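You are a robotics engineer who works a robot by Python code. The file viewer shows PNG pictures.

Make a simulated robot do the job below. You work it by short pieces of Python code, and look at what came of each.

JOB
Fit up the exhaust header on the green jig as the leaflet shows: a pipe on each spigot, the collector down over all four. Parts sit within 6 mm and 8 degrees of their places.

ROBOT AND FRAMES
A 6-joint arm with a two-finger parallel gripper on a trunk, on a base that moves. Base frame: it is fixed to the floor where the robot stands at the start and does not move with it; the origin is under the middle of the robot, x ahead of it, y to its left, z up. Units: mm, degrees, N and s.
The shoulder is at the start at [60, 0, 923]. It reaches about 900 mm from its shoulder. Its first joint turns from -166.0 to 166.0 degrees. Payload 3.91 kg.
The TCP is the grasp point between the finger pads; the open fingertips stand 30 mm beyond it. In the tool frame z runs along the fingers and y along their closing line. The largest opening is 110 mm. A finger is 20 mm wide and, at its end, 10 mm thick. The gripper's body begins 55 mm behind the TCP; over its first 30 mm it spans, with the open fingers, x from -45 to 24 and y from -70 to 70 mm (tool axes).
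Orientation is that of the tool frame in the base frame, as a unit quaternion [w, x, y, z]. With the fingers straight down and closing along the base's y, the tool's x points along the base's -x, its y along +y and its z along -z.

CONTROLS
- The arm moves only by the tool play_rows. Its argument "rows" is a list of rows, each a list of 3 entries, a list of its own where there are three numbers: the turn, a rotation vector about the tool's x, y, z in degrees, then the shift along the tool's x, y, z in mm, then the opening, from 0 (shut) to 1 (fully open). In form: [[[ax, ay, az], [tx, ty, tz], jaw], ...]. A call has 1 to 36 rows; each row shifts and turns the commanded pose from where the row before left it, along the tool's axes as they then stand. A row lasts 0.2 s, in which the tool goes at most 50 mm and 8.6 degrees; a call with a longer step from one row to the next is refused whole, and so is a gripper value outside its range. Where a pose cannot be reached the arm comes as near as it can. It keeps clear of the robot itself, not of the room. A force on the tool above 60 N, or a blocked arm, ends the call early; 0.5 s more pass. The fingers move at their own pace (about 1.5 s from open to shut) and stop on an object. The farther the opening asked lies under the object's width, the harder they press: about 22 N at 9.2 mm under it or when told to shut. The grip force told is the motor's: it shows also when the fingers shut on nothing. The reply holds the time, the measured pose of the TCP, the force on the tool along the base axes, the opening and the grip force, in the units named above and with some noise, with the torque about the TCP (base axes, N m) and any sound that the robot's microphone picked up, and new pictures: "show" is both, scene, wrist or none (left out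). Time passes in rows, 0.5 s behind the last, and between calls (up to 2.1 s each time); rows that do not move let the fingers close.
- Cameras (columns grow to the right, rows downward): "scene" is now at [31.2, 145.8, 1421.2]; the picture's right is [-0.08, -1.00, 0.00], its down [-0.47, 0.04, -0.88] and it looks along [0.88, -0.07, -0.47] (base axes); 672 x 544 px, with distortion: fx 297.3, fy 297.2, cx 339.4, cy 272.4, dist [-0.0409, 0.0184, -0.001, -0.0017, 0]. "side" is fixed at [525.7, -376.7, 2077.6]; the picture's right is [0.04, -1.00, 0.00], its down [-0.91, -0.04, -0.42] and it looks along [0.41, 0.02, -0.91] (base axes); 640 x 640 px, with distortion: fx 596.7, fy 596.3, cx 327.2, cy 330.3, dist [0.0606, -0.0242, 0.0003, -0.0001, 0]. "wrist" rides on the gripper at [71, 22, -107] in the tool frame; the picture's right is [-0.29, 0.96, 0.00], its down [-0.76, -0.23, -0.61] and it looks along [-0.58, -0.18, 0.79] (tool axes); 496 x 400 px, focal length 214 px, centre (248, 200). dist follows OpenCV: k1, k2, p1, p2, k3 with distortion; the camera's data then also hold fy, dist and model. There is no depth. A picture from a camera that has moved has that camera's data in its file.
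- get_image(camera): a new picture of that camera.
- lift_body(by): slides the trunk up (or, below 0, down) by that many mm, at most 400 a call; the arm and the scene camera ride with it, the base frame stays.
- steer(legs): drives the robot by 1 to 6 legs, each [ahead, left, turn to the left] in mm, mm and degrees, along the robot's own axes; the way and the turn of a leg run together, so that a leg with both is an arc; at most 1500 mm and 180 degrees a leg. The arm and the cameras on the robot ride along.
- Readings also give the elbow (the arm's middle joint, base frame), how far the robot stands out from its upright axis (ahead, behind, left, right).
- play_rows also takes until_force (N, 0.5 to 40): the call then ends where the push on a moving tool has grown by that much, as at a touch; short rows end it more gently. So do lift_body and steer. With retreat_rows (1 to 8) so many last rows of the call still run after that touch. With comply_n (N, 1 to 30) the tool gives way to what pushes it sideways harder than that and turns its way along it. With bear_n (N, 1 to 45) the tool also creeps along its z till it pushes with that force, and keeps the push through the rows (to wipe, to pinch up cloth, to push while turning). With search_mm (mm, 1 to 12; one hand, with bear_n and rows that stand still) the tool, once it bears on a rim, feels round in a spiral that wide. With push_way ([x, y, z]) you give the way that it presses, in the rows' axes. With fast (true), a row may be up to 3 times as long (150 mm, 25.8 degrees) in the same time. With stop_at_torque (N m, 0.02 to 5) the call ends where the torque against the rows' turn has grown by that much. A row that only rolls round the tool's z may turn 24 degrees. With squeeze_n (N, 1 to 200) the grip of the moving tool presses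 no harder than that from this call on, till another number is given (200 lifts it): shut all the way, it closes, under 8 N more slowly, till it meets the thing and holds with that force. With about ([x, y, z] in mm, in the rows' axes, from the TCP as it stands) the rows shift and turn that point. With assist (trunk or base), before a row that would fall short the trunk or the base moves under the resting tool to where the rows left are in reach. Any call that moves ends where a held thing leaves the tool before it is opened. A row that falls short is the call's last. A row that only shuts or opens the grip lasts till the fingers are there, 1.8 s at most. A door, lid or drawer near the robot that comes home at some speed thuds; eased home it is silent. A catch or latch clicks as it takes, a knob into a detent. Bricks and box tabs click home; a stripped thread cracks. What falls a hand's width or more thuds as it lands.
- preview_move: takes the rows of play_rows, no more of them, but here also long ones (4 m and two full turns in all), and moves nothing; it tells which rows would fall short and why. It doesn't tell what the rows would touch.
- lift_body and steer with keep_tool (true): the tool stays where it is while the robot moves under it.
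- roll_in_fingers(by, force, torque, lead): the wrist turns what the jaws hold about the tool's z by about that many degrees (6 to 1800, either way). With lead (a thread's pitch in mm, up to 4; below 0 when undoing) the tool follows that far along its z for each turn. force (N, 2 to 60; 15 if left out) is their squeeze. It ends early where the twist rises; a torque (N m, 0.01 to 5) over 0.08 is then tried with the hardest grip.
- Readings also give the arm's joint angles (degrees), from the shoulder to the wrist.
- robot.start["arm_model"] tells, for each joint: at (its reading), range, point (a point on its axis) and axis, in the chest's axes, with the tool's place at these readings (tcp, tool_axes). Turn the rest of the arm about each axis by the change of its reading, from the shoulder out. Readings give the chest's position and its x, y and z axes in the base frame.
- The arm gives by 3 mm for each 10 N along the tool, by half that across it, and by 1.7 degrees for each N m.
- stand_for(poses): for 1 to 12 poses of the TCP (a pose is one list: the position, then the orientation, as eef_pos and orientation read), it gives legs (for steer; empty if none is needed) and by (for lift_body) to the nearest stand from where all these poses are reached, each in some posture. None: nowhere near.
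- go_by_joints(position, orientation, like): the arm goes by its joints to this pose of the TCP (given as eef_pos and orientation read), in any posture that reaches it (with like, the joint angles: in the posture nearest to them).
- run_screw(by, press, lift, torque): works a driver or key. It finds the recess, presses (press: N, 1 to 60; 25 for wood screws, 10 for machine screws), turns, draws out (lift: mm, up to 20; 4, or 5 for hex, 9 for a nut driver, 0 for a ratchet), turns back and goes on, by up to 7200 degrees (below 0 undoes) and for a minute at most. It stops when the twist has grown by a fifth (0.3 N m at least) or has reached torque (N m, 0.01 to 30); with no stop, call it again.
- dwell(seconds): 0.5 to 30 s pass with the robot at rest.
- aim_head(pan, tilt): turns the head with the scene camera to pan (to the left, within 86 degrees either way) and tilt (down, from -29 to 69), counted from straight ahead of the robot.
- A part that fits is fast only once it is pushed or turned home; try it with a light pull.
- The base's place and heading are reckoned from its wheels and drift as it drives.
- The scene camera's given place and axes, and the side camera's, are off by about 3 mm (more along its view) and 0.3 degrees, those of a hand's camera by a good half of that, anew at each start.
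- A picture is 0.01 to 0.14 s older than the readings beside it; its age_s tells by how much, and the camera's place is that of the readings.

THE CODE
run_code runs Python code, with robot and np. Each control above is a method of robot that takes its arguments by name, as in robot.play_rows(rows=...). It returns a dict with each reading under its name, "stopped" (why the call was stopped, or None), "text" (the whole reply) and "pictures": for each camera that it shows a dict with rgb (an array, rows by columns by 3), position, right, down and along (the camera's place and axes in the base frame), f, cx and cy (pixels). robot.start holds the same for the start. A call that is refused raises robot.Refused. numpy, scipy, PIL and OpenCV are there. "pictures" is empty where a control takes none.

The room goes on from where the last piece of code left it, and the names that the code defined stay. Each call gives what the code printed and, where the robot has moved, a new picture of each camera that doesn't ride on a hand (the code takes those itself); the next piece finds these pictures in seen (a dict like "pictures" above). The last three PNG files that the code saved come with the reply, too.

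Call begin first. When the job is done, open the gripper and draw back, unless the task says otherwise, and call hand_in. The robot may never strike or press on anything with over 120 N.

Request:
begin()

```text
The code runs in /workdir/runs/start0.
t: 0.0
eef_pos: [342.1, -204.1, 1185.9]
orientation: [0.0, 0.0, 1.0, 0.0]
wrist_force: [0.1, 0.1, 0.2]
ft_torque: [-0.01, 0.02, 0.01]
width: 109.8
grasp_force: 0.1
joint angles: [36.0, 8.9, 0.0, 57.9, 0.0, 113.1, -36.0]
elbow: [83.0, -16.5, 1287.6]
trunk travel left (down, up): [-363.0, 227.0]
robot x, y, heading: [-3.4, -2.3, -0.3]
stands out: [396.0, 296.0, 296.0, 296.0]
chest position: [0.0, 0.1, 922.6]
chest axes: [[1.0, 0.0, -0.0002], [0.0, 1.0, -0.0001], [0.0002, 0.0001, 1.0]]
head pan, tilt: [-4.5, 28.3]
at 0 s; pictures: scene, side
```

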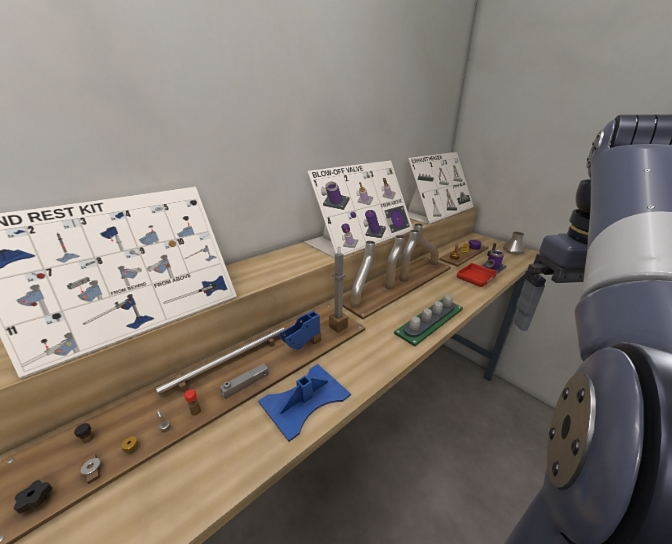

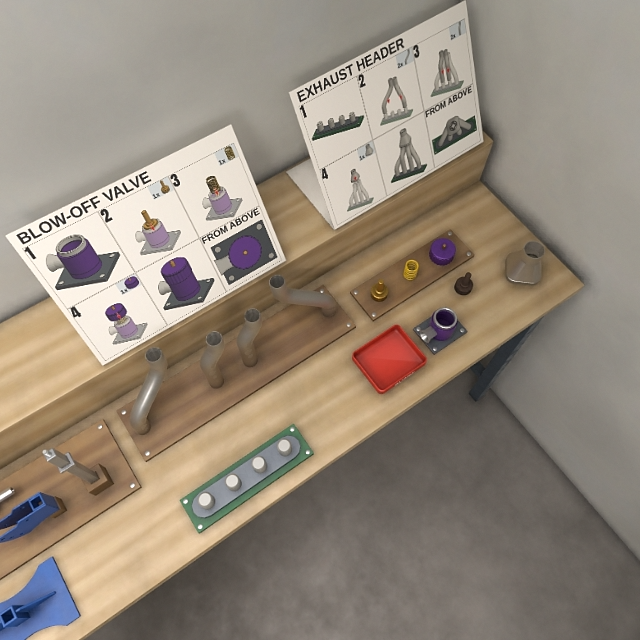

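```python
import numpy as np, cv2
from PIL import Image
s=robot.start
for k,v in s.items():
    if k!='pictures' and k!='text': print(k,v)
for c,p in s['pictures'].items():
    print(c,{k:v for k,v in p.items() if k!='rgb'})
im=s['pictures']['side']['rgb']
Image.fromarray(im[0:240,280:500]).resize((1100,1200),Image.LANCZOS).save('a.png')
Image.fromarray(im[230:560,100:400]).resize((1200,1320),Image.LANCZOS).save('b.png')
```

```text
stopped None
t 0.0
eef_pos [342.1, -204.1, 1185.9]
orientation [0.0, 0.0, 1.0, 0.0]
wrist_force [0.1, 0.1, 0.2]
ft_torque [-0.01, 0.02, 0.01]
width 109.8
grasp_force 0.1
joint angles [36.0, 8.9, 0.0, 57.9, 0.0, 113.1, -36.0]
elbow [83.0, -16.5, 1287.6]
trunk travel left (down, up) [-363.0, 227.0]
robot x, y, heading [-3.4, -2.3, -0.3]
stands out [396.0, 296.0, 296.0, 296.0]
chest position [0.0, 0.1, 922.6]
chest axes [[1.0, 0.0, -0.0002], [0.0, 1.0, -0.0001], [0.0002, 0.0001, 1.0]]
head pan, tilt [-4.5, 28.3]
arm_model {'at': [36.01, 8.91, 0.0, 57.94, -0.01, 113.15, -36.0], 'range': [[-164.0, 164.0], [-84.0, 118.0], [0.0, 0.0], [2.0, 152.0], [-164.0, 164.0], [-115.0, 115.0], [-172.0, 172.0]], 'point': [[59.8, -0.1, -165.5], [59.8, -0.1, 0.2], [73.5, -10.0, 108.1], [81.4, -15.8, 364.4], [170.9, -80.9, 379.1], [340.8, -204.4, 469.0], [340.8, -204.4, 399.0]], 'axis': [[0.0002, 0.0001, -1.0], [0.588, 0.8089, 0.0002], [0.0, 0.0, 0.0], [0.588, 0.8089, 0.0002], [0.7437, -0.5407, 0.3933], [0.588, 0.8089, 0.0001], [0.0002, 0.0, -1.0]], 'slides': [False, False, False, False, False, False, False], 'tcp': [340.8, -204.5, 264.0], 'tool_axes': [[-1.0, 0.0002, -0.0002], [0.0002, 1.0, 0.0], [0.0002, 0.0, -1.0]]}
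scene {'position': array([  31.2,  145.8, 1421.2]), 'right': array([-7.840e-02, -9.969e-01,  1.000e-04]), 'down': array([-0.4728,  0.0371, -0.8804]), 'along': array([ 0.8777, -0.0691, -0.4742]), 'f': 297.3, 'cx': 339.4, 'cy': 272.4, 'fy': 297.2, 'dist': array([-0.0409,  0.0184, -0.001 , -0.0017,  0.    ]), 'model': 'radial', 'age_s': 0.02}
wrist {'position': array([ 270. , -183.7, 1295.2]), 'right': array([2.905e-01, 9.569e-01, 4.000e-04]), 'down': array([ 0.7602, -0.2311,  0.6072]), 'along': array([ 0.5811, -0.1761, -0.7946]), 'f': 214.3, 'cx': 248.0, 'cy': 200.0, 'age_s': 0.049}
side {'position': array([ 525.7, -376.7, 2077.6]), 'right': array([ 0.0408, -0.9992,  0.    ]), 'down': array([-0.9089, -0.0371, -0.4153]), 'along': array([ 0.4149,  0.0169, -0.9097]), 'f': 596.7, 'cx': 327.2, 'cy': 330.3, 'fy': 596.3, 'dist': array([ 0.0606, -0.0242,  0.0003, -0.0001,  0.    ]), 'model': 'radial', 'age_s': 0.067}
at 0 s; pictures: a.png, b.png
```

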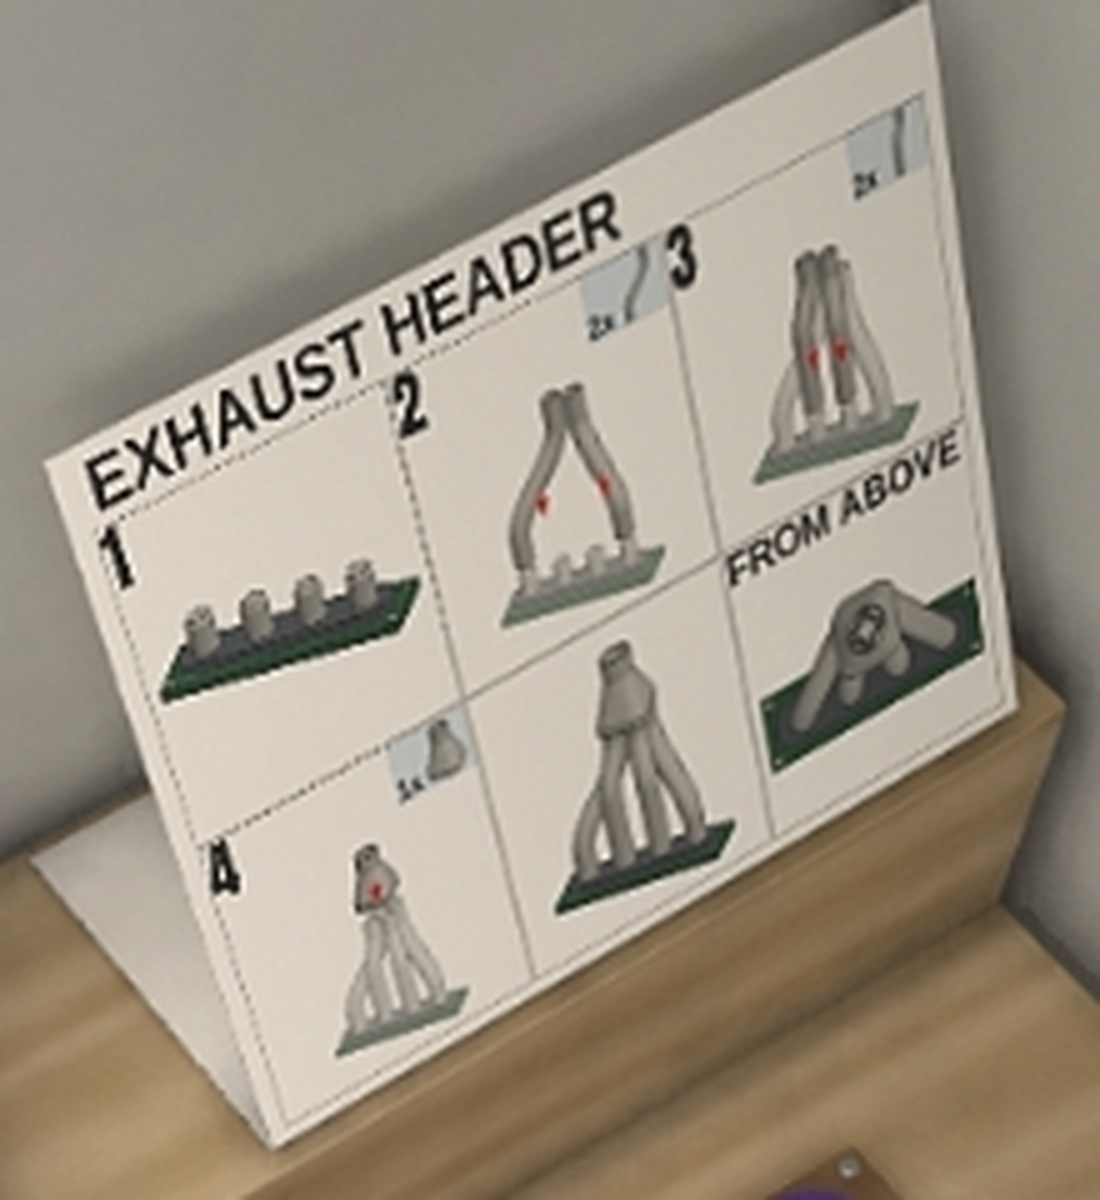

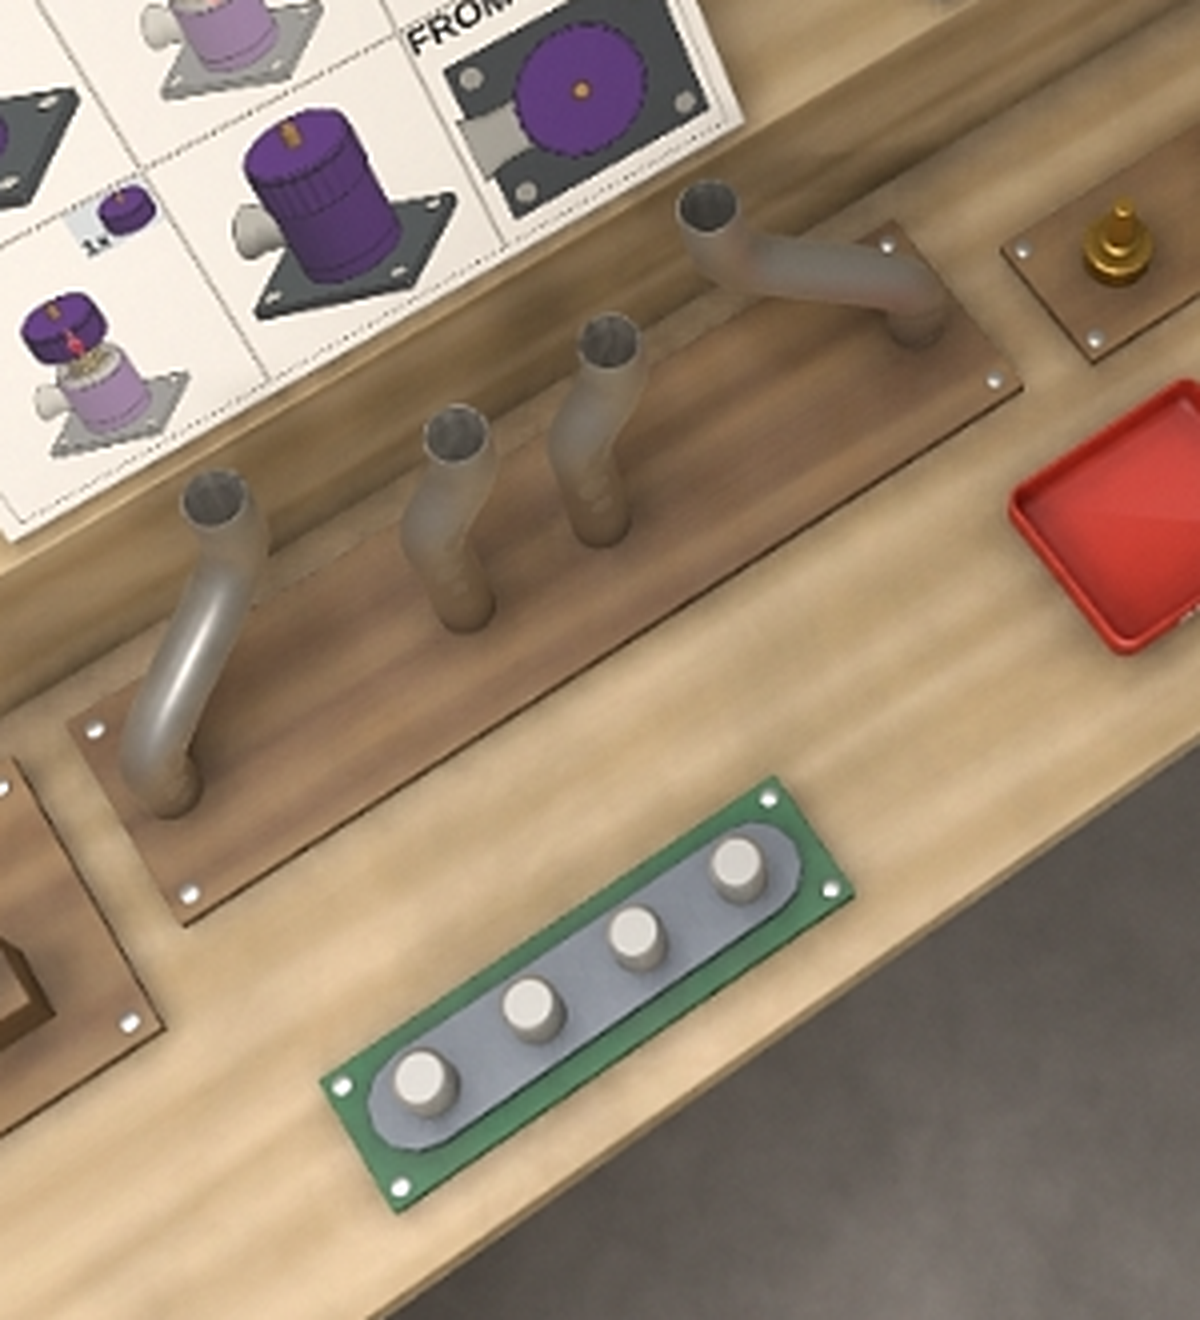

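```python
from scipy.spatial.transform import Rotation as Rot
from scipy.optimize import least_squares
import time
np.set_printoptions(precision=2,suppress=True,linewidth=160)
def camK(p):
    K=np.array([[p['f'],0,p['cx']],[0,p.get('fy',p['f']),p['cy']],[0,0,1.]])
    d=np.array(p.get('dist',np.zeros(5)),float)
    R=np.array([p['right'],p['down'],p['along']],float)
    U,_,Vt=np.linalg.svd(R); R=U@Vt
    return K,d,R,np.array(p['position'],float)
def ray(p,uv):
    K,d,R,c=camK(p)
    n=cv2.undistortPointsIter(np.array([[uv]],float),K,d,None,None,(3,50,1e-9))[0,0]
    v=R.T@np.array([n[0],n[1],1.]); return c,v/np.linalg.norm(v)
def proj(p,X):
    K,d,R,c=camK(p)
    X=np.atleast_2d(np.array(X,float))
    Y=(X-c)@R.T
    uv,_=cv2.projectPoints(Y,np.zeros(3),np.zeros(3),K,d)
    return uv[:,0]
def tri(obs):
    A=np.zeros((3,3));b=np.zeros(3)
    for p,uv in obs:
        c,v=ray(p,uv);M=np.eye(3)-np.outer(v,v);A+=M;b+=M@c
    X=np.linalg.solve(A,b)
    return X,[float(np.linalg.norm(proj(p,X)[0]-uv)) for p,uv in obs]
def onz(p,uv,z):
    c,v=ray(p,uv);return c+v*(z-c[2])/v[2]
def crop(p,x0,y0,x1,y1,sc,name,pts=None,grid=True,lines=None):
    im=p['rgb'] if isinstance(p,dict) else p
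    o=cv2.resize(np.ascontiguousarray(im[y0:y1,x0:x1]),None,fx=sc,fy=sc,interpolation=cv2.INTER_CUBIC)
    f=lambda u,v:(int(round((u-x0+.5)*sc-.5)),int(round((v-y0+.5)*sc-.5)))
    if grid:
        st=10 if sc>=5 else 20 if sc>=3 else 50
        for u in range((x0//st+1)*st,x1,st):
            a=f(u,y0)[0];cv2.line(o,(a,0),(a,8),(255,255,0),1);cv2.putText(o,str(u),(a-12,20),0,0.38,(255,255,0),1)
        for v in range((y0//st+1)*st,y1,st):
            a=f(x0,v)[1];cv2.line(o,(0,a),(8,a),(255,255,0),1);cv2.putText(o,str(v),(10,a+4),0,0.38,(255,255,0),1)
    if pts is not None:
        for u,v in pts: 
            if abs(u)<5000 and abs(v)<5000: cv2.circle(o,f(u,v),1,(255,0,0),-1)
    if lines is not None:
        for L in lines:
            cv2.polylines(o,[np.array([f(u,v) for u,v in L],np.int32)],False,(255,0,0),1,cv2.LINE_AA)
    if name: Image.fromarray(o).save(name)
    return o
S0=s['pictures']
crop(S0['scene'],330,200,550,360,6,'a.png')
crop(S0['side'],170,410,330,540,7,'b.png')
crop(S0['side'],470,220,600,320,8,'c.png')
```

```text
at 0 s; pictures: a.png, b.png, c.png
```

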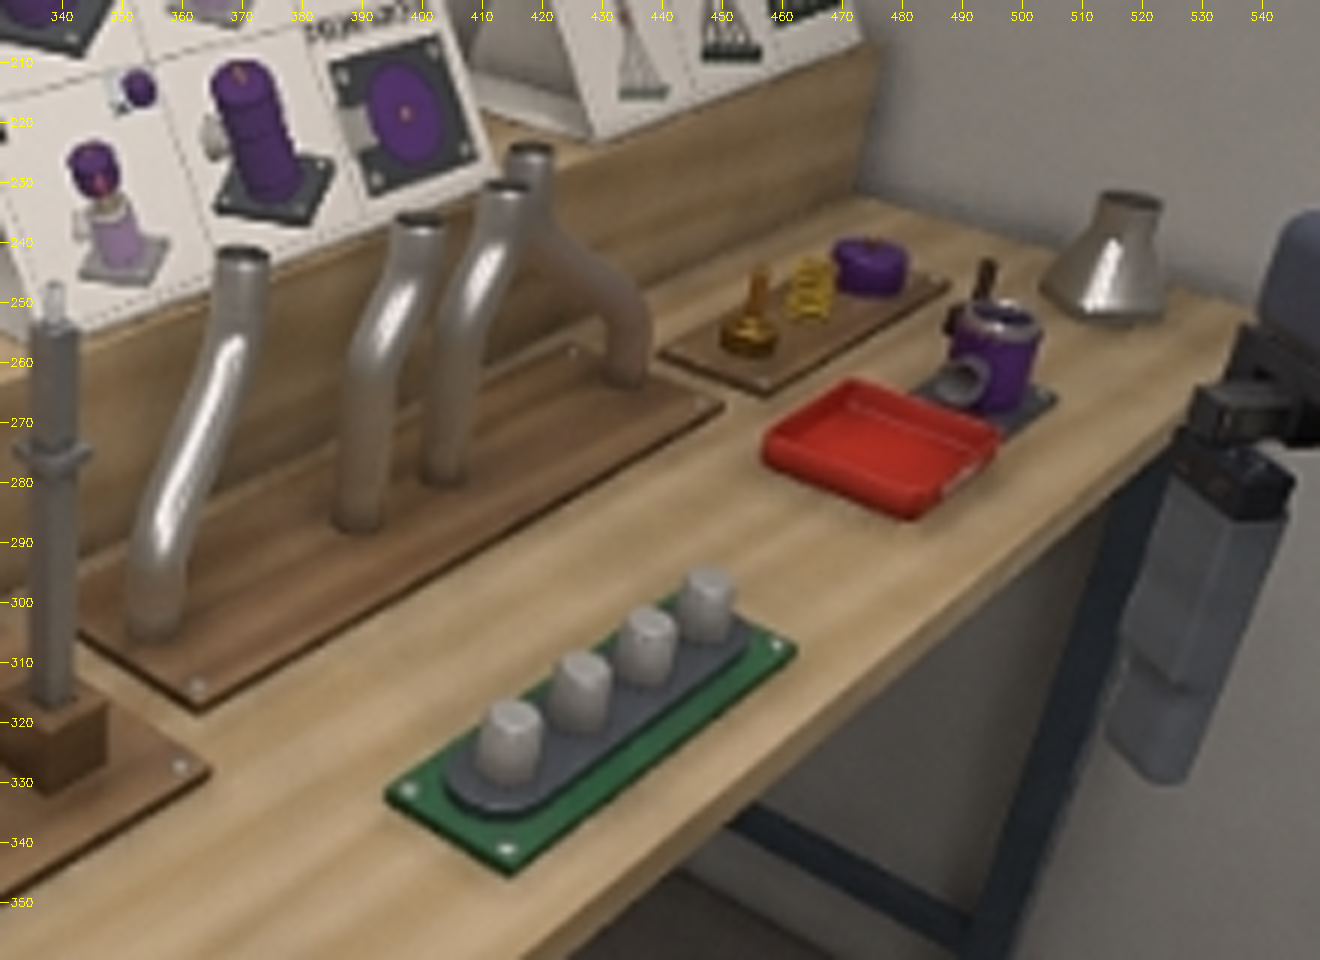

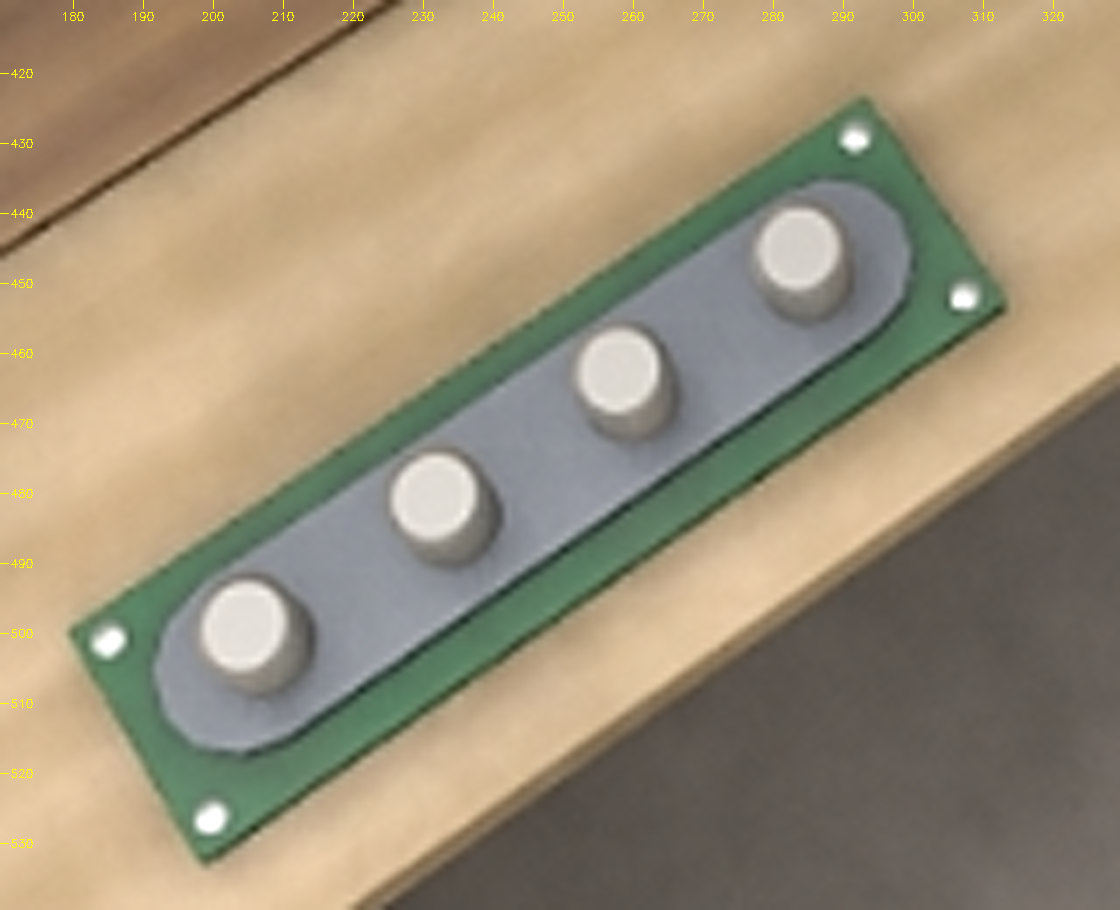

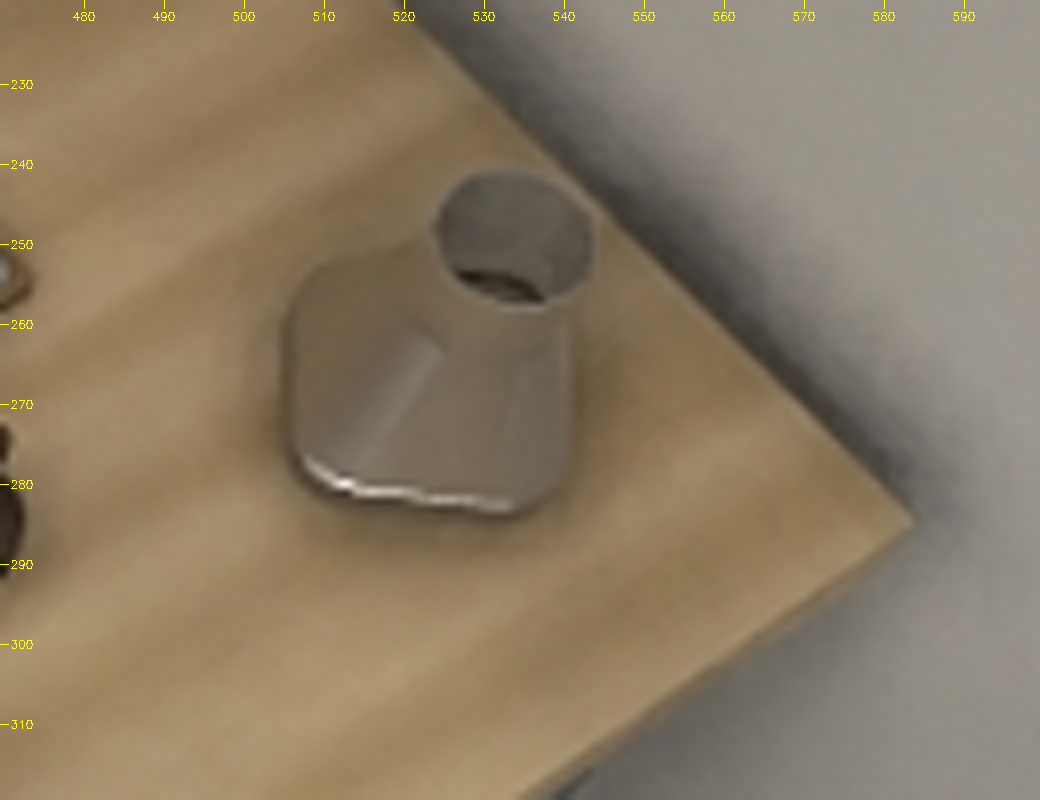

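```python
sc,sd=S0['scene'],S0['side']
def a2(x,y): return (330+(x+.5)/6-.5,200+(y+.5)/6-.5)
def b2(x,y): return (170+(x+.5)/7-.5,410+(y+.5)/7-.5)
def b1(x,y): return (100+(x+.5)/4-.5,230+(y+.5)/4-.5)
P={}
for n,a,b in [('s1',a2(514,713),b2(243,624)),('s2',a2(585,663),b2(433,496)),('s3',a2(650,618),b2(618,372)),('s4',a2(710,577),b2(798,249)),
 ('jb1',a2(409,790),b2(108,640)),('jb2',a2(507,849),b2(211,818)),('jb3',a2(776,645),b2(964,297)),
 ('p1',a2(243,256),b1(215,497)),('p2',a2(420,220),b1(456,433)),('p3',a2(506,187),b1(609,341)),('p4',a2(531,149),b1(708,207)),
 ('bb2',a2(198,686),b1(190,893)),('bb3',a2(700,403),b1(995,381)),('bb4',a2(574,352),b1(887,245)),
 ('col',a2(1130,200),(533.6,249.5))]:
    X,e=tri([(sc,a),(sd,b)]);P[n]=X;print(n,X,np.round(e,1))
for uv in [(584,284),(535,319),(224,537),(80,640),(484,183)]:
    print(uv,onz(sd,uv,P['jb1'][2]-8))
print(P['s4']-P['s1'],np.linalg.norm(P['s4']-P['s1']),np.degrees(np.arctan2(*(P['s4']-P['s1'])[1::-1])))
```

```text
s1 [ 702.4  -130.85  895.66] [1.2 1.8]
s2 [ 738.51 -178.84  896.49] [1.3 1.9]
s3 [ 774.7  -226.75  896.49] [1.3 2. ]
s4 [ 811.63 -274.77  895.73] [1.3 2. ]
jb1 [703.43 -83.83 850.48] [1.2 1.8]
jb2 [ 656.92 -119.48  850.54] [1.3 1.9]
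jb3 [ 810.49 -321.1   848.98] [1.2 1.8]
p1 [ 939.56  -31.24 1038.47] [1.  1.8]
p2 [ 974.88 -140.59 1042.99] [0.9 1.7]
p3 [1026.8  -207.91 1042.1 ] [0.9 1.8]
p4 [1104.93 -249.29 1038.06] [1.  1.9]
bb2 [795.62   7.55 851.56] [1.3 2. ]
bb3 [1105.68 -397.91  846.26] [1.1 1.9]
bb4 [1188.92 -333.07  849.11] [0.8 1.6]
col [1272.23 -807.11  925.53] [0.9 1.8]
(584, 284) [1232.38 -947.77  842.48]
(535, 319) [1136.76 -825.88  842.48]
(224, 537) [ 637.91 -170.75  842.48]
(80, 640) [455.67  67.61 842.48]
(484, 183) [1517.28 -735.51  842.48]
[ 109.24 -143.92    0.07] 180.6838440473036 -52.80195532911165
at 0 s; pictures: none, as the robot has not moved
```

```python
def show(r,keys=('t','eef_pos','orientation','wrist_force','ft_torque','width','grasp_force','joint angles','stopped')):
    print({k:r.get(k) for k in keys})
r=robot.steer(legs=[[0,0,37.5],[0,-850,0]])
print(r['text'])
```

```text
t: 6.4
eef_pos: [933.1, -635.3, 1186.3]
orientation: [0.0, -0.328, 0.945, 0.0]
wrist_force: [-0.1, 0.9, 0.7]
ft_torque: [0.01, 0.02, -0.02]
width: 109.8
grasp_force: 0.0
joint angles: [36.0, 8.9, 0.0, 57.9, 0.0, 113.2, -36.0]
elbow: [611.6, -649.0, 1288.9]
trunk travel left (down, up): [-363.0, 227.0]
robot x, y, heading: [535.6, -688.6, 38.4]
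stands out: [396.0, 296.0, 296.0, 296.0]
chest position: [540.6, -687.6, 922.8]
chest axes: [[0.7834, 0.6215, -0.0002], [-0.6215, 0.7834, -0.0002], [0.0, 0.0003, 1.0]]
head pan, tilt: [-4.5, 28.3]
at 6 s; pictures: scene, side
```

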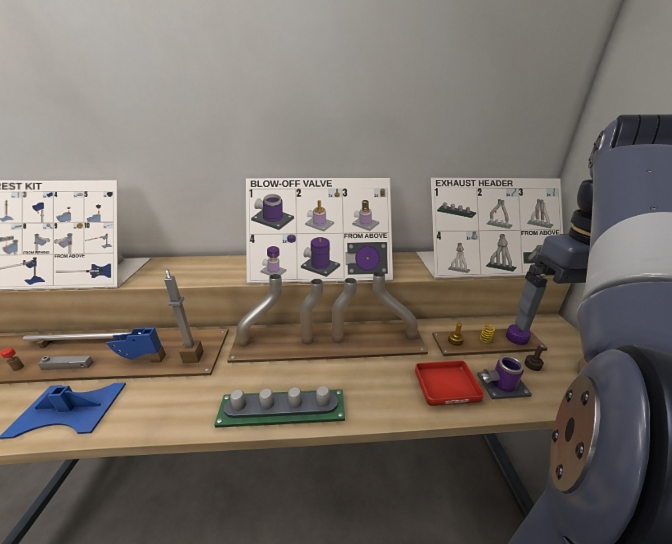

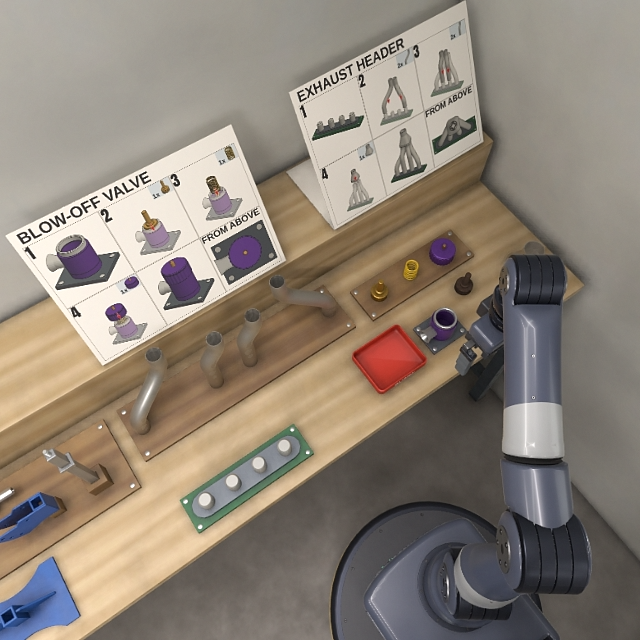

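```python
th=np.radians(-52.8)
B=np.array([[np.cos(th),-np.sin(th),0],[np.sin(th),np.cos(th),0],[0,0,1.]]) # columns U,N,Z
toB=lambda X: np.array(X,float)@B
frB=lambda X: np.array(X,float)@B.T
def q2R(q): return Rot.from_quat([q[1],q[2],q[3],q[0]]).as_matrix()
def R2q(R):
    q=Rot.from_matrix(R).as_quat();return [float(q[3]),float(q[0]),float(q[1]),float(q[2])]
last=r
def pose(r=None):
    r=r or last
    return np.array(r['eef_pos'],float),q2R(r['orientation'])
def mkrows(p0,R0,p1,R1,jaw,step=35,ang=6):
    rv=Rot.from_matrix(R0.T@R1).as_rotvec()
    n=int(max(1,np.ceil(np.linalg.norm(p1-p0)/step),np.ceil(np.degrees(np.linalg.norm(rv))/ang)))
    rows=[]
    for i in range(n):
        Ri=R0@Rot.from_rotvec(rv*i/n).as_matrix()
        rows.append([np.degrees(rv/n).tolist(),(Ri.T@(p1-p0)/n).tolist(),float(jaw)])
    return rows
JAW=1.0
def rep(r=None):
    r=r or last
    p,R=pose(r)
    print('t',r['t'],'B',toB(p),'z',B.T@R[:,2],'y',B.T@R[:,1],'F',toB(r['wrist_force']),'T',toB(r['ft_torque']),'w',r['width'],r['grasp_force'],'q',r['joint angles'],'stop',r['stopped'])
def play(rows,**k):
    global last
    for i in range(0,len(rows),36):
        last=robot.play_rows(rows=rows[i:i+36],**k)
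        if last['stopped']: break
    return last
def wp():
    r=robot.get_image(camera='wrist');return r['pictures']['wrist']
sc1=seen['scene']
for n,a,b in [('TL',(431,178),(289,90)),('BL',(440,277),(335,229)),('TR',(561,179),(466,1))]:
    X,e=tri([(sc1,a),(sd,b)]);print(n,toB(X),e)
for n,a,b in [('TL',(246,178),(6,235)),('BL',(247,284),(105,365)),('TR',(390,178),(232,125))]:
    X,e=tri([(sc1,a),(sd,b)]);print(n,toB(X),e)
for k in P: print(k,toB(P[k]))
rep()
print(toB(last['chest position']))
x=robot.get_image(camera='wrist');print(x.keys());print(x['text'])
Image.fromarray(x['pictures']['wrist']['rgb']).save('a.png')
```

```text
TL [1055.58  942.28 1249.84] [0.09894122282154036, 0.15487601492454395]
BL [1058.34  781.77  996.82] [2.591739127910609, 3.3906352503581907]
TR [1474.77  938.23 1246.93] [0.5800656100106781, 0.7729097016763503]
TL [ 507.58  931.37 1256.8 ] [0.6975641765707931, 1.2666433373549342]
BL [506.36 782.85 991.41] [0.08316935761735983, 0.1231886967554792]
TR [ 925.64  927.97 1252.95] [0.4973904335675371, 0.8037919956276671]
s1 [528.89 480.37 895.66]
s2 [588.95 480.12 896.49]
s3 [649.   479.98 896.49]
s4 [709.58 480.36 895.73]
jb1 [492.07 509.62 850.48]
jb2 [492.34 451.01 850.54]
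jb3 [745.79 451.44 848.98]
p1 [ 592.94  729.5  1038.47]
p2 [ 701.4   691.52 1042.99]
p3 [ 786.41  692.18 1042.1 ]
p4 [ 866.6   729.39 1038.06]
bb2 [475.02 638.3  851.56]
bb3 [985.45 640.13 846.26]
bb4 [984.12 745.63 849.11]
col [1412.08  525.39  925.53]
t 6.4 B [1070.19  359.14 1186.3 ] z [ 0.  0. -1.] y [-1.   -0.02  0.  ] F [-0.78  0.46  0.7 ] T [-0.01  0.02 -0.02] w 109.8 0.0 q [36.0, 8.9, 0.0, 57.9, 0.0, 113.2, -36.0] stop None
[874.54  14.88 922.8 ]
dict_keys(['stopped', 'text', 'taken', 'pictures'])
taken
at 6 s; pictures: a.png
```

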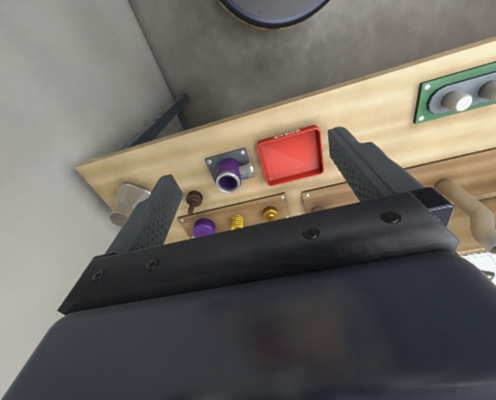

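```python
def RB(z,xhint):
    z=np.array(z,float);z/=np.linalg.norm(z);x=np.array(xhint,float);x-=z*(x@z);x/=np.linalg.norm(x)
    return B@np.column_stack([x,np.cross(z,x),z])
def prev(pB,R,jaw=None):
    p0,R0=pose()
    rv=Rot.from_matrix(R0.T@R).as_rotvec()
    d=np.linalg.norm(frB(pB)-p0)
    rows=mkrows(p0,R0,frB(pB),R,JAW if jaw is None else jaw,step=max(35,d/30),ang=max(6,np.degrees(np.linalg.norm(rv))/30))
    x=robot.preview_move(rows=rows);print(x['text']);return x
def go(pB,R=None,jaw=None,step=35,ang=6,pr=True,**k):
    global JAW
    if jaw is not None: JAW=jaw
    p0,R0=pose()
    if R is None: R=R0
    rows=mkrows(p0,R0,frB(pB),R,JAW,step,ang)
    r=play(rows,**k)
    if pr: rep()
    return r
Rl=RB([0.1,0.8,-0.55],[0,0,-1])
x=prev([1270,660,1290],Rl)
```

```text
would fall short: row 9, 10, 11 (row 9: joint 3 at its end (1 is at the shoulder); short by 36.0 mm and 5.0 degrees; the last pose is in reach with the trunk moved by 200.0 mm; with assist the robot looks for a place from which the rows are in reach)
at 6 s; pictures: scene, side
```

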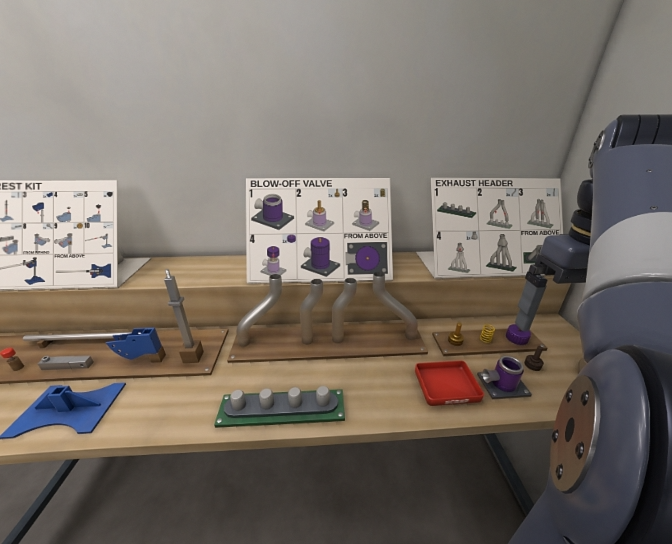

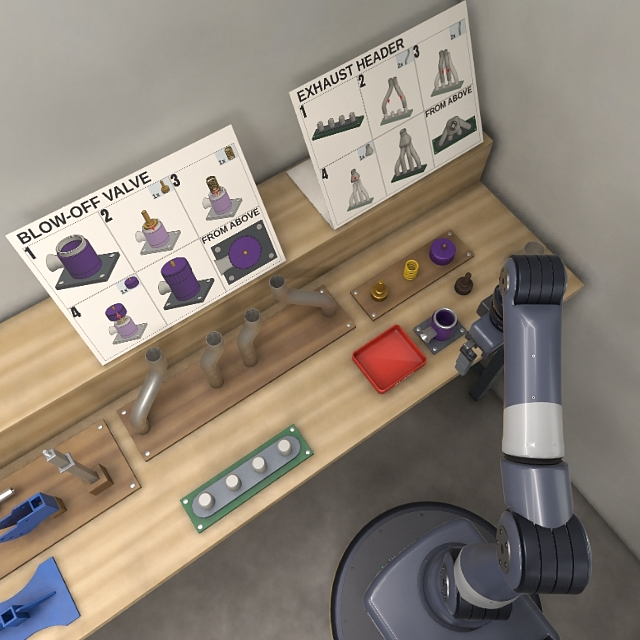

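```python
last=robot.lift_body(by=150);rep()
last=robot.steer(legs=[[60,-100,0]]);rep();print(toB(last['chest position']),last['robot x, y, heading'])
Rl=RB([0.1,0.8,-0.55],[0,0,-1])
x=prev([1270,660,1290],Rl)
```

```text
t 8.8 B [1070.88  358.74 1335.1 ] z [ 0.  0. -1.] y [-1.   -0.02  0.  ] F [ 0.1  0.3 -0.2] T [ 0.03  0.   -0.01] w 109.8 0.1 q [35.9, 8.9, 0.0, 58.0, 0.0, 113.1, -35.9] stop None
t 10.3 B [1171.46  423.76 1336.8 ] z [ 0.  0. -1.] y [-1.   -0.02  0.  ] F [-0.22  0.54  1.  ] T [-0.01 -0.01 -0.03] w 109.8 0.0 q [36.0, 8.9, 0.0, 57.9, 0.0, 113.2, -36.0] stop None
[ 975.11   77.9  1073.  ] [648.6, -734.0, 38.6]
every row is in reach
at 10 s; pictures: scene, side
```

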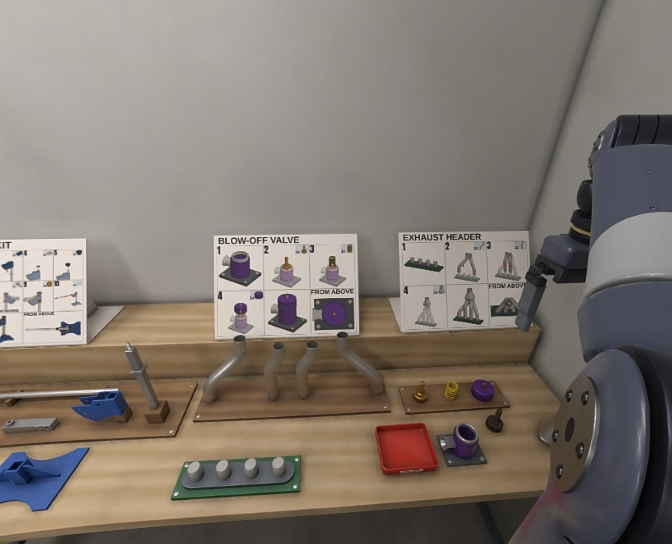

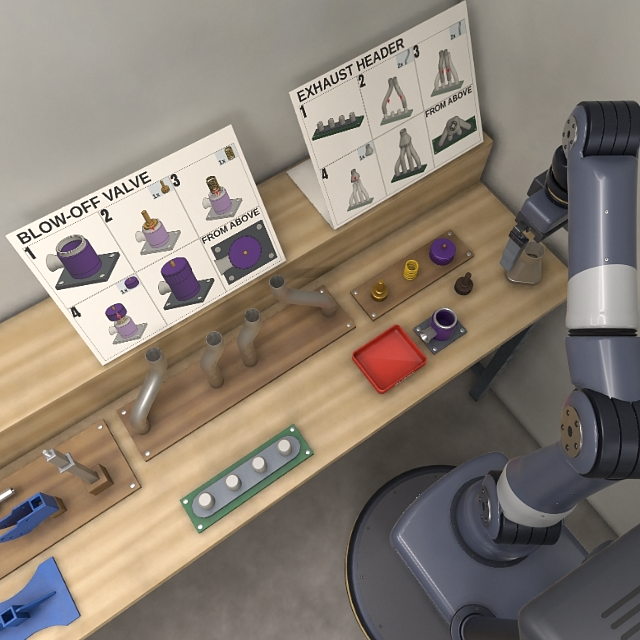

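```python
go([1270,680,1270],Rl)
p=wp();L1=p
crop(np.ascontiguousarray(p['rgb'][::-1,::-1]),0,130,496,400,2.5,'a.png',grid=False);
```

```text
t 12.7 B [1271.46  680.55 1270.2 ] z [ 0.1   0.82 -0.56] y [-0.99  0.12  0.  ] F [-0.19  0.9  -0.5 ] T [ 0.01 -0.01  0.  ] w 109.8 0.1 q [37.8, 25.3, 0.0, 64.5, 35.5, 44.1, -44.5] stop None
at 13 s; pictures: scene, side, a.png
```

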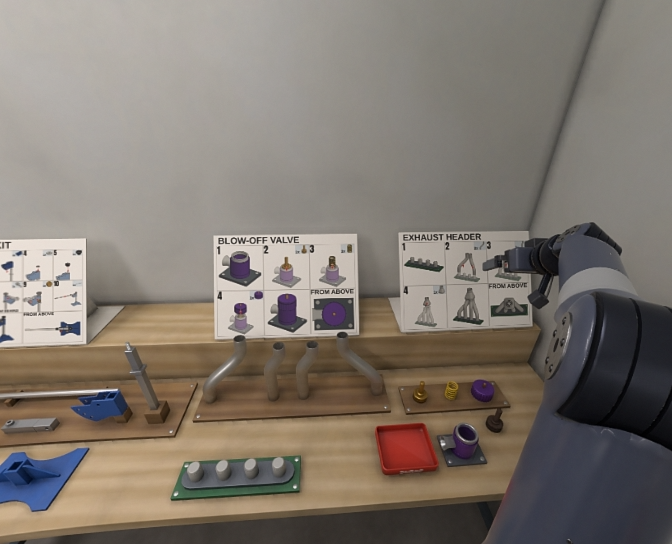

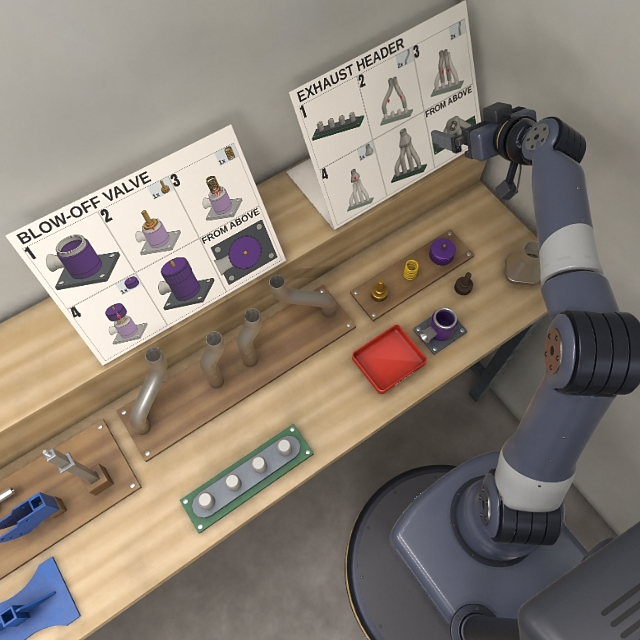

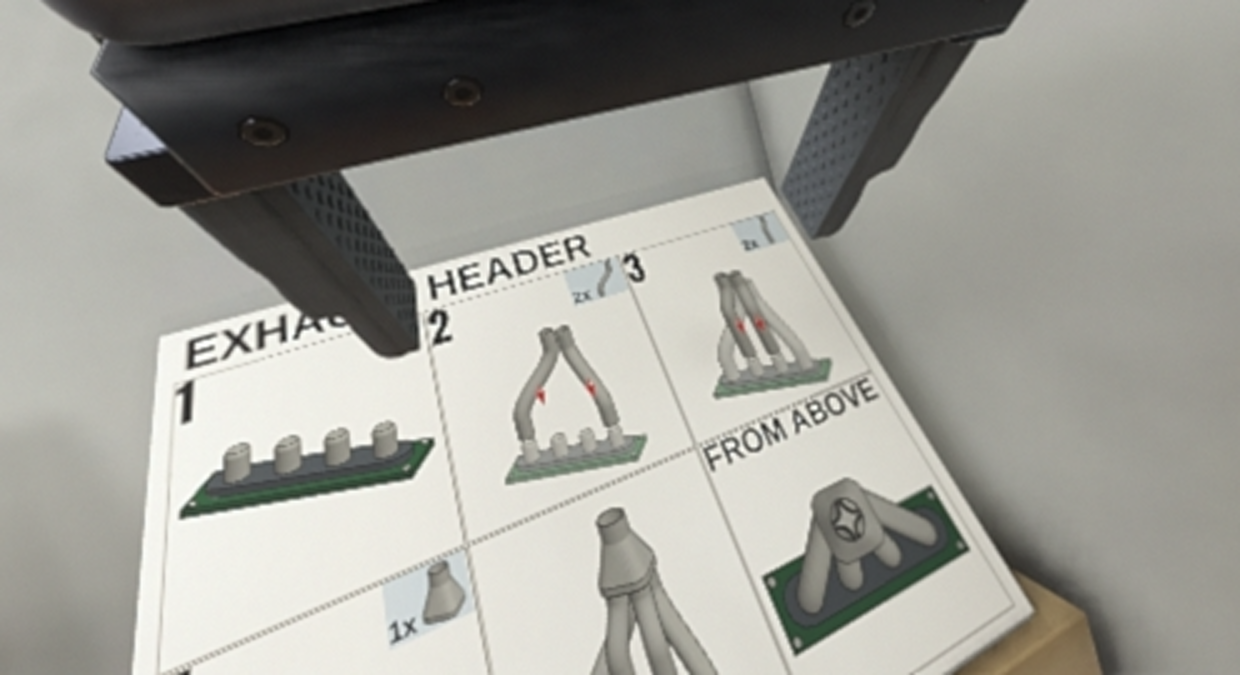

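```python
Rl2=RB([0.15,0.8,-0.55],[0,0,-1])
x=prev([1345,750,1130],Rl2)
if 'every row' in x['text']:
    go([1345,750,1130],Rl2)
    L2=wp()
    def rect(p,u0,u1,v0,v1,sc=4):
        O=np.array([1058,782,997.]);eu=np.array([1,-0.008,0]);ev=np.array([0,0.535,0.845])
        uu,vv=np.meshgrid(np.arange(u0,u1,1/sc),np.arange(v1,v0,-1/sc))
        X=frB(O+uu[...,None]*eu+vv[...,None]*ev).reshape(-1,3)
        K,d,R,c=camK(p);Y=(X-c)@R.T
        m=(Y[:,:2]/Y[:,2:]*p['f']+[p['cx'],p['cy']]).reshape(*uu.shape,2).astype(np.float32)
        return cv2.remap(p['rgb'],m[...,0],m[...,1],cv2.INTER_CUBIC)
    Image.fromarray(rect(L2,120,440,-20,170)).save('a.png')
    Image.fromarray(rect(L1,0,440,60,310,3)).save('b.png')
```

```text
every row is in reach
t 14.8 B [1344.48  748.79 1131.8 ] z [ 0.15  0.81 -0.56] y [-0.98  0.18 -0.01] F [-0.28 -0.04 -0.6 ] T [ 0.01 -0.01  0.01] w 109.8 0.1 q [38.6, 45.2, 0.0, 57.4, 43.9, 32.2, -55.1] stop None
at 15 s; pictures: scene, side, a.png, b.png
```

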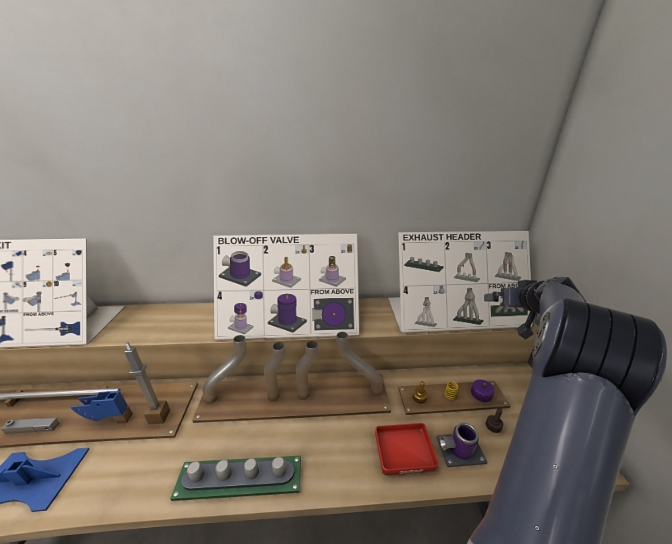

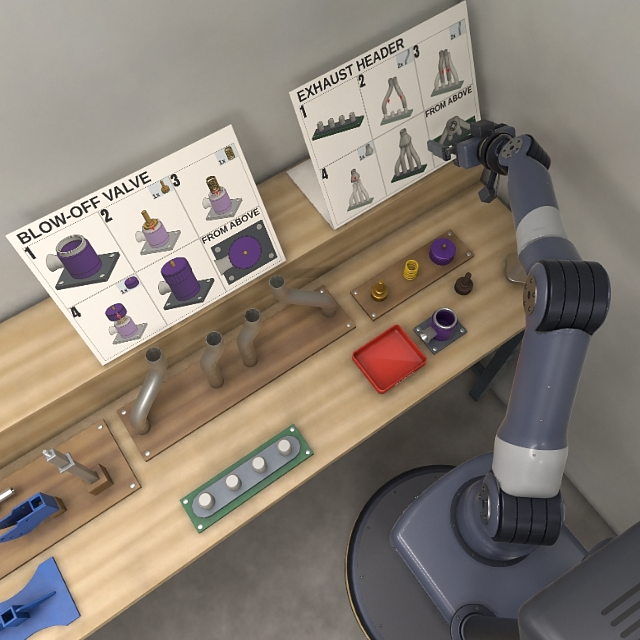

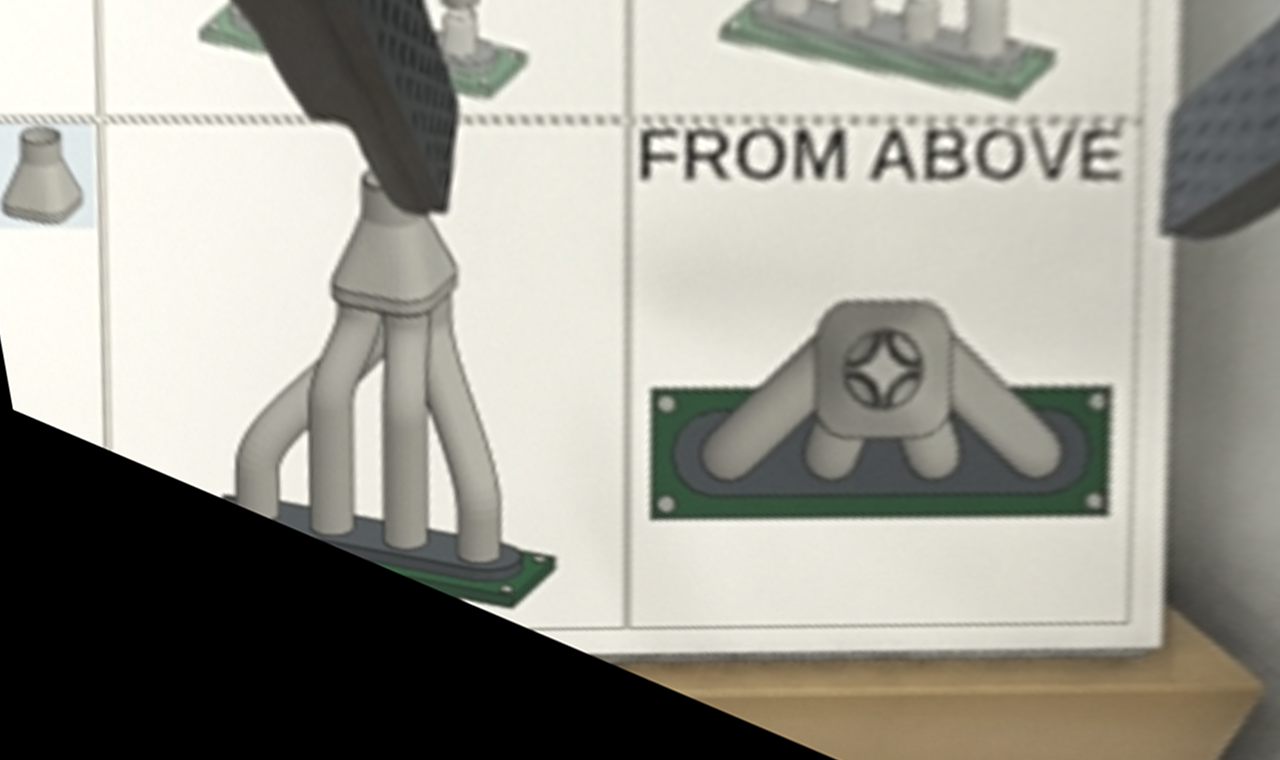

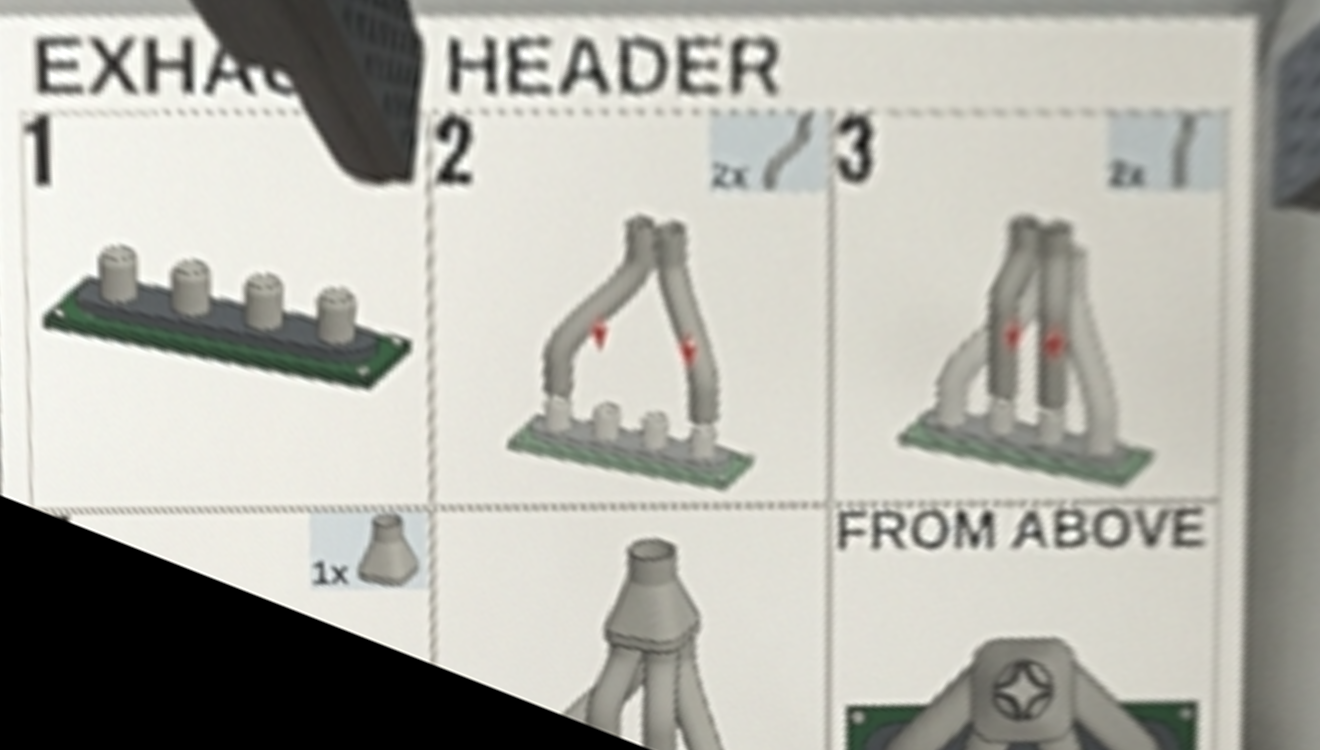

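```python
Rd=RB([0,0,-1],[0,-1,0])
go([1270,660,1250],Rl)
go([1080,480,1250],Rd)
last=robot.steer(legs=[[5,225,-1.2]]);rep();print(toB(last['chest position']),last['robot x, y, heading'])
last=robot.aim_head(pan=0,tilt=45)
```

```text
t 16.4 B [1270.29  656.83 1248.8 ] z [ 0.1   0.82 -0.56] y [-0.99  0.13  0.  ] F [ 0.58 -0.06 -0.6 ] T [-0.03 -0.02 -0.03] w 109.8 0.2 q [39.4, 22.9, 0.0, 71.4, 39.9, 41.4, -50.5] stop None
t 19.4 B [1077.45  483.82 1248.7 ] z [ 0.  0. -1.] y [-1.  0. -0.] F [ 0.04 -0.28  0.2 ] T [-0.01 -0.02 -0.02] w 109.8 0.0 q [18.0, 8.4, 0.0, 73.6, -0.2, 97.8, -16.6] stop None
t 21.4 B [ 852.03  484.56 1248.6 ] z [ 0.01  0.   -1.  ] y [-1.    0.02 -0.01] F [-0.32  0.24  0.2 ] T [ 0.01 -0.06 -0.02] w 109.8 0.0 q [18.1, 8.3, 0.0, 73.7, -0.2, 97.7, -16.6] stop None
[ 740.82   81.35 1073.1 ] [512.1, -542.5, 37.5]
at 23 s; pictures: scene, side
```

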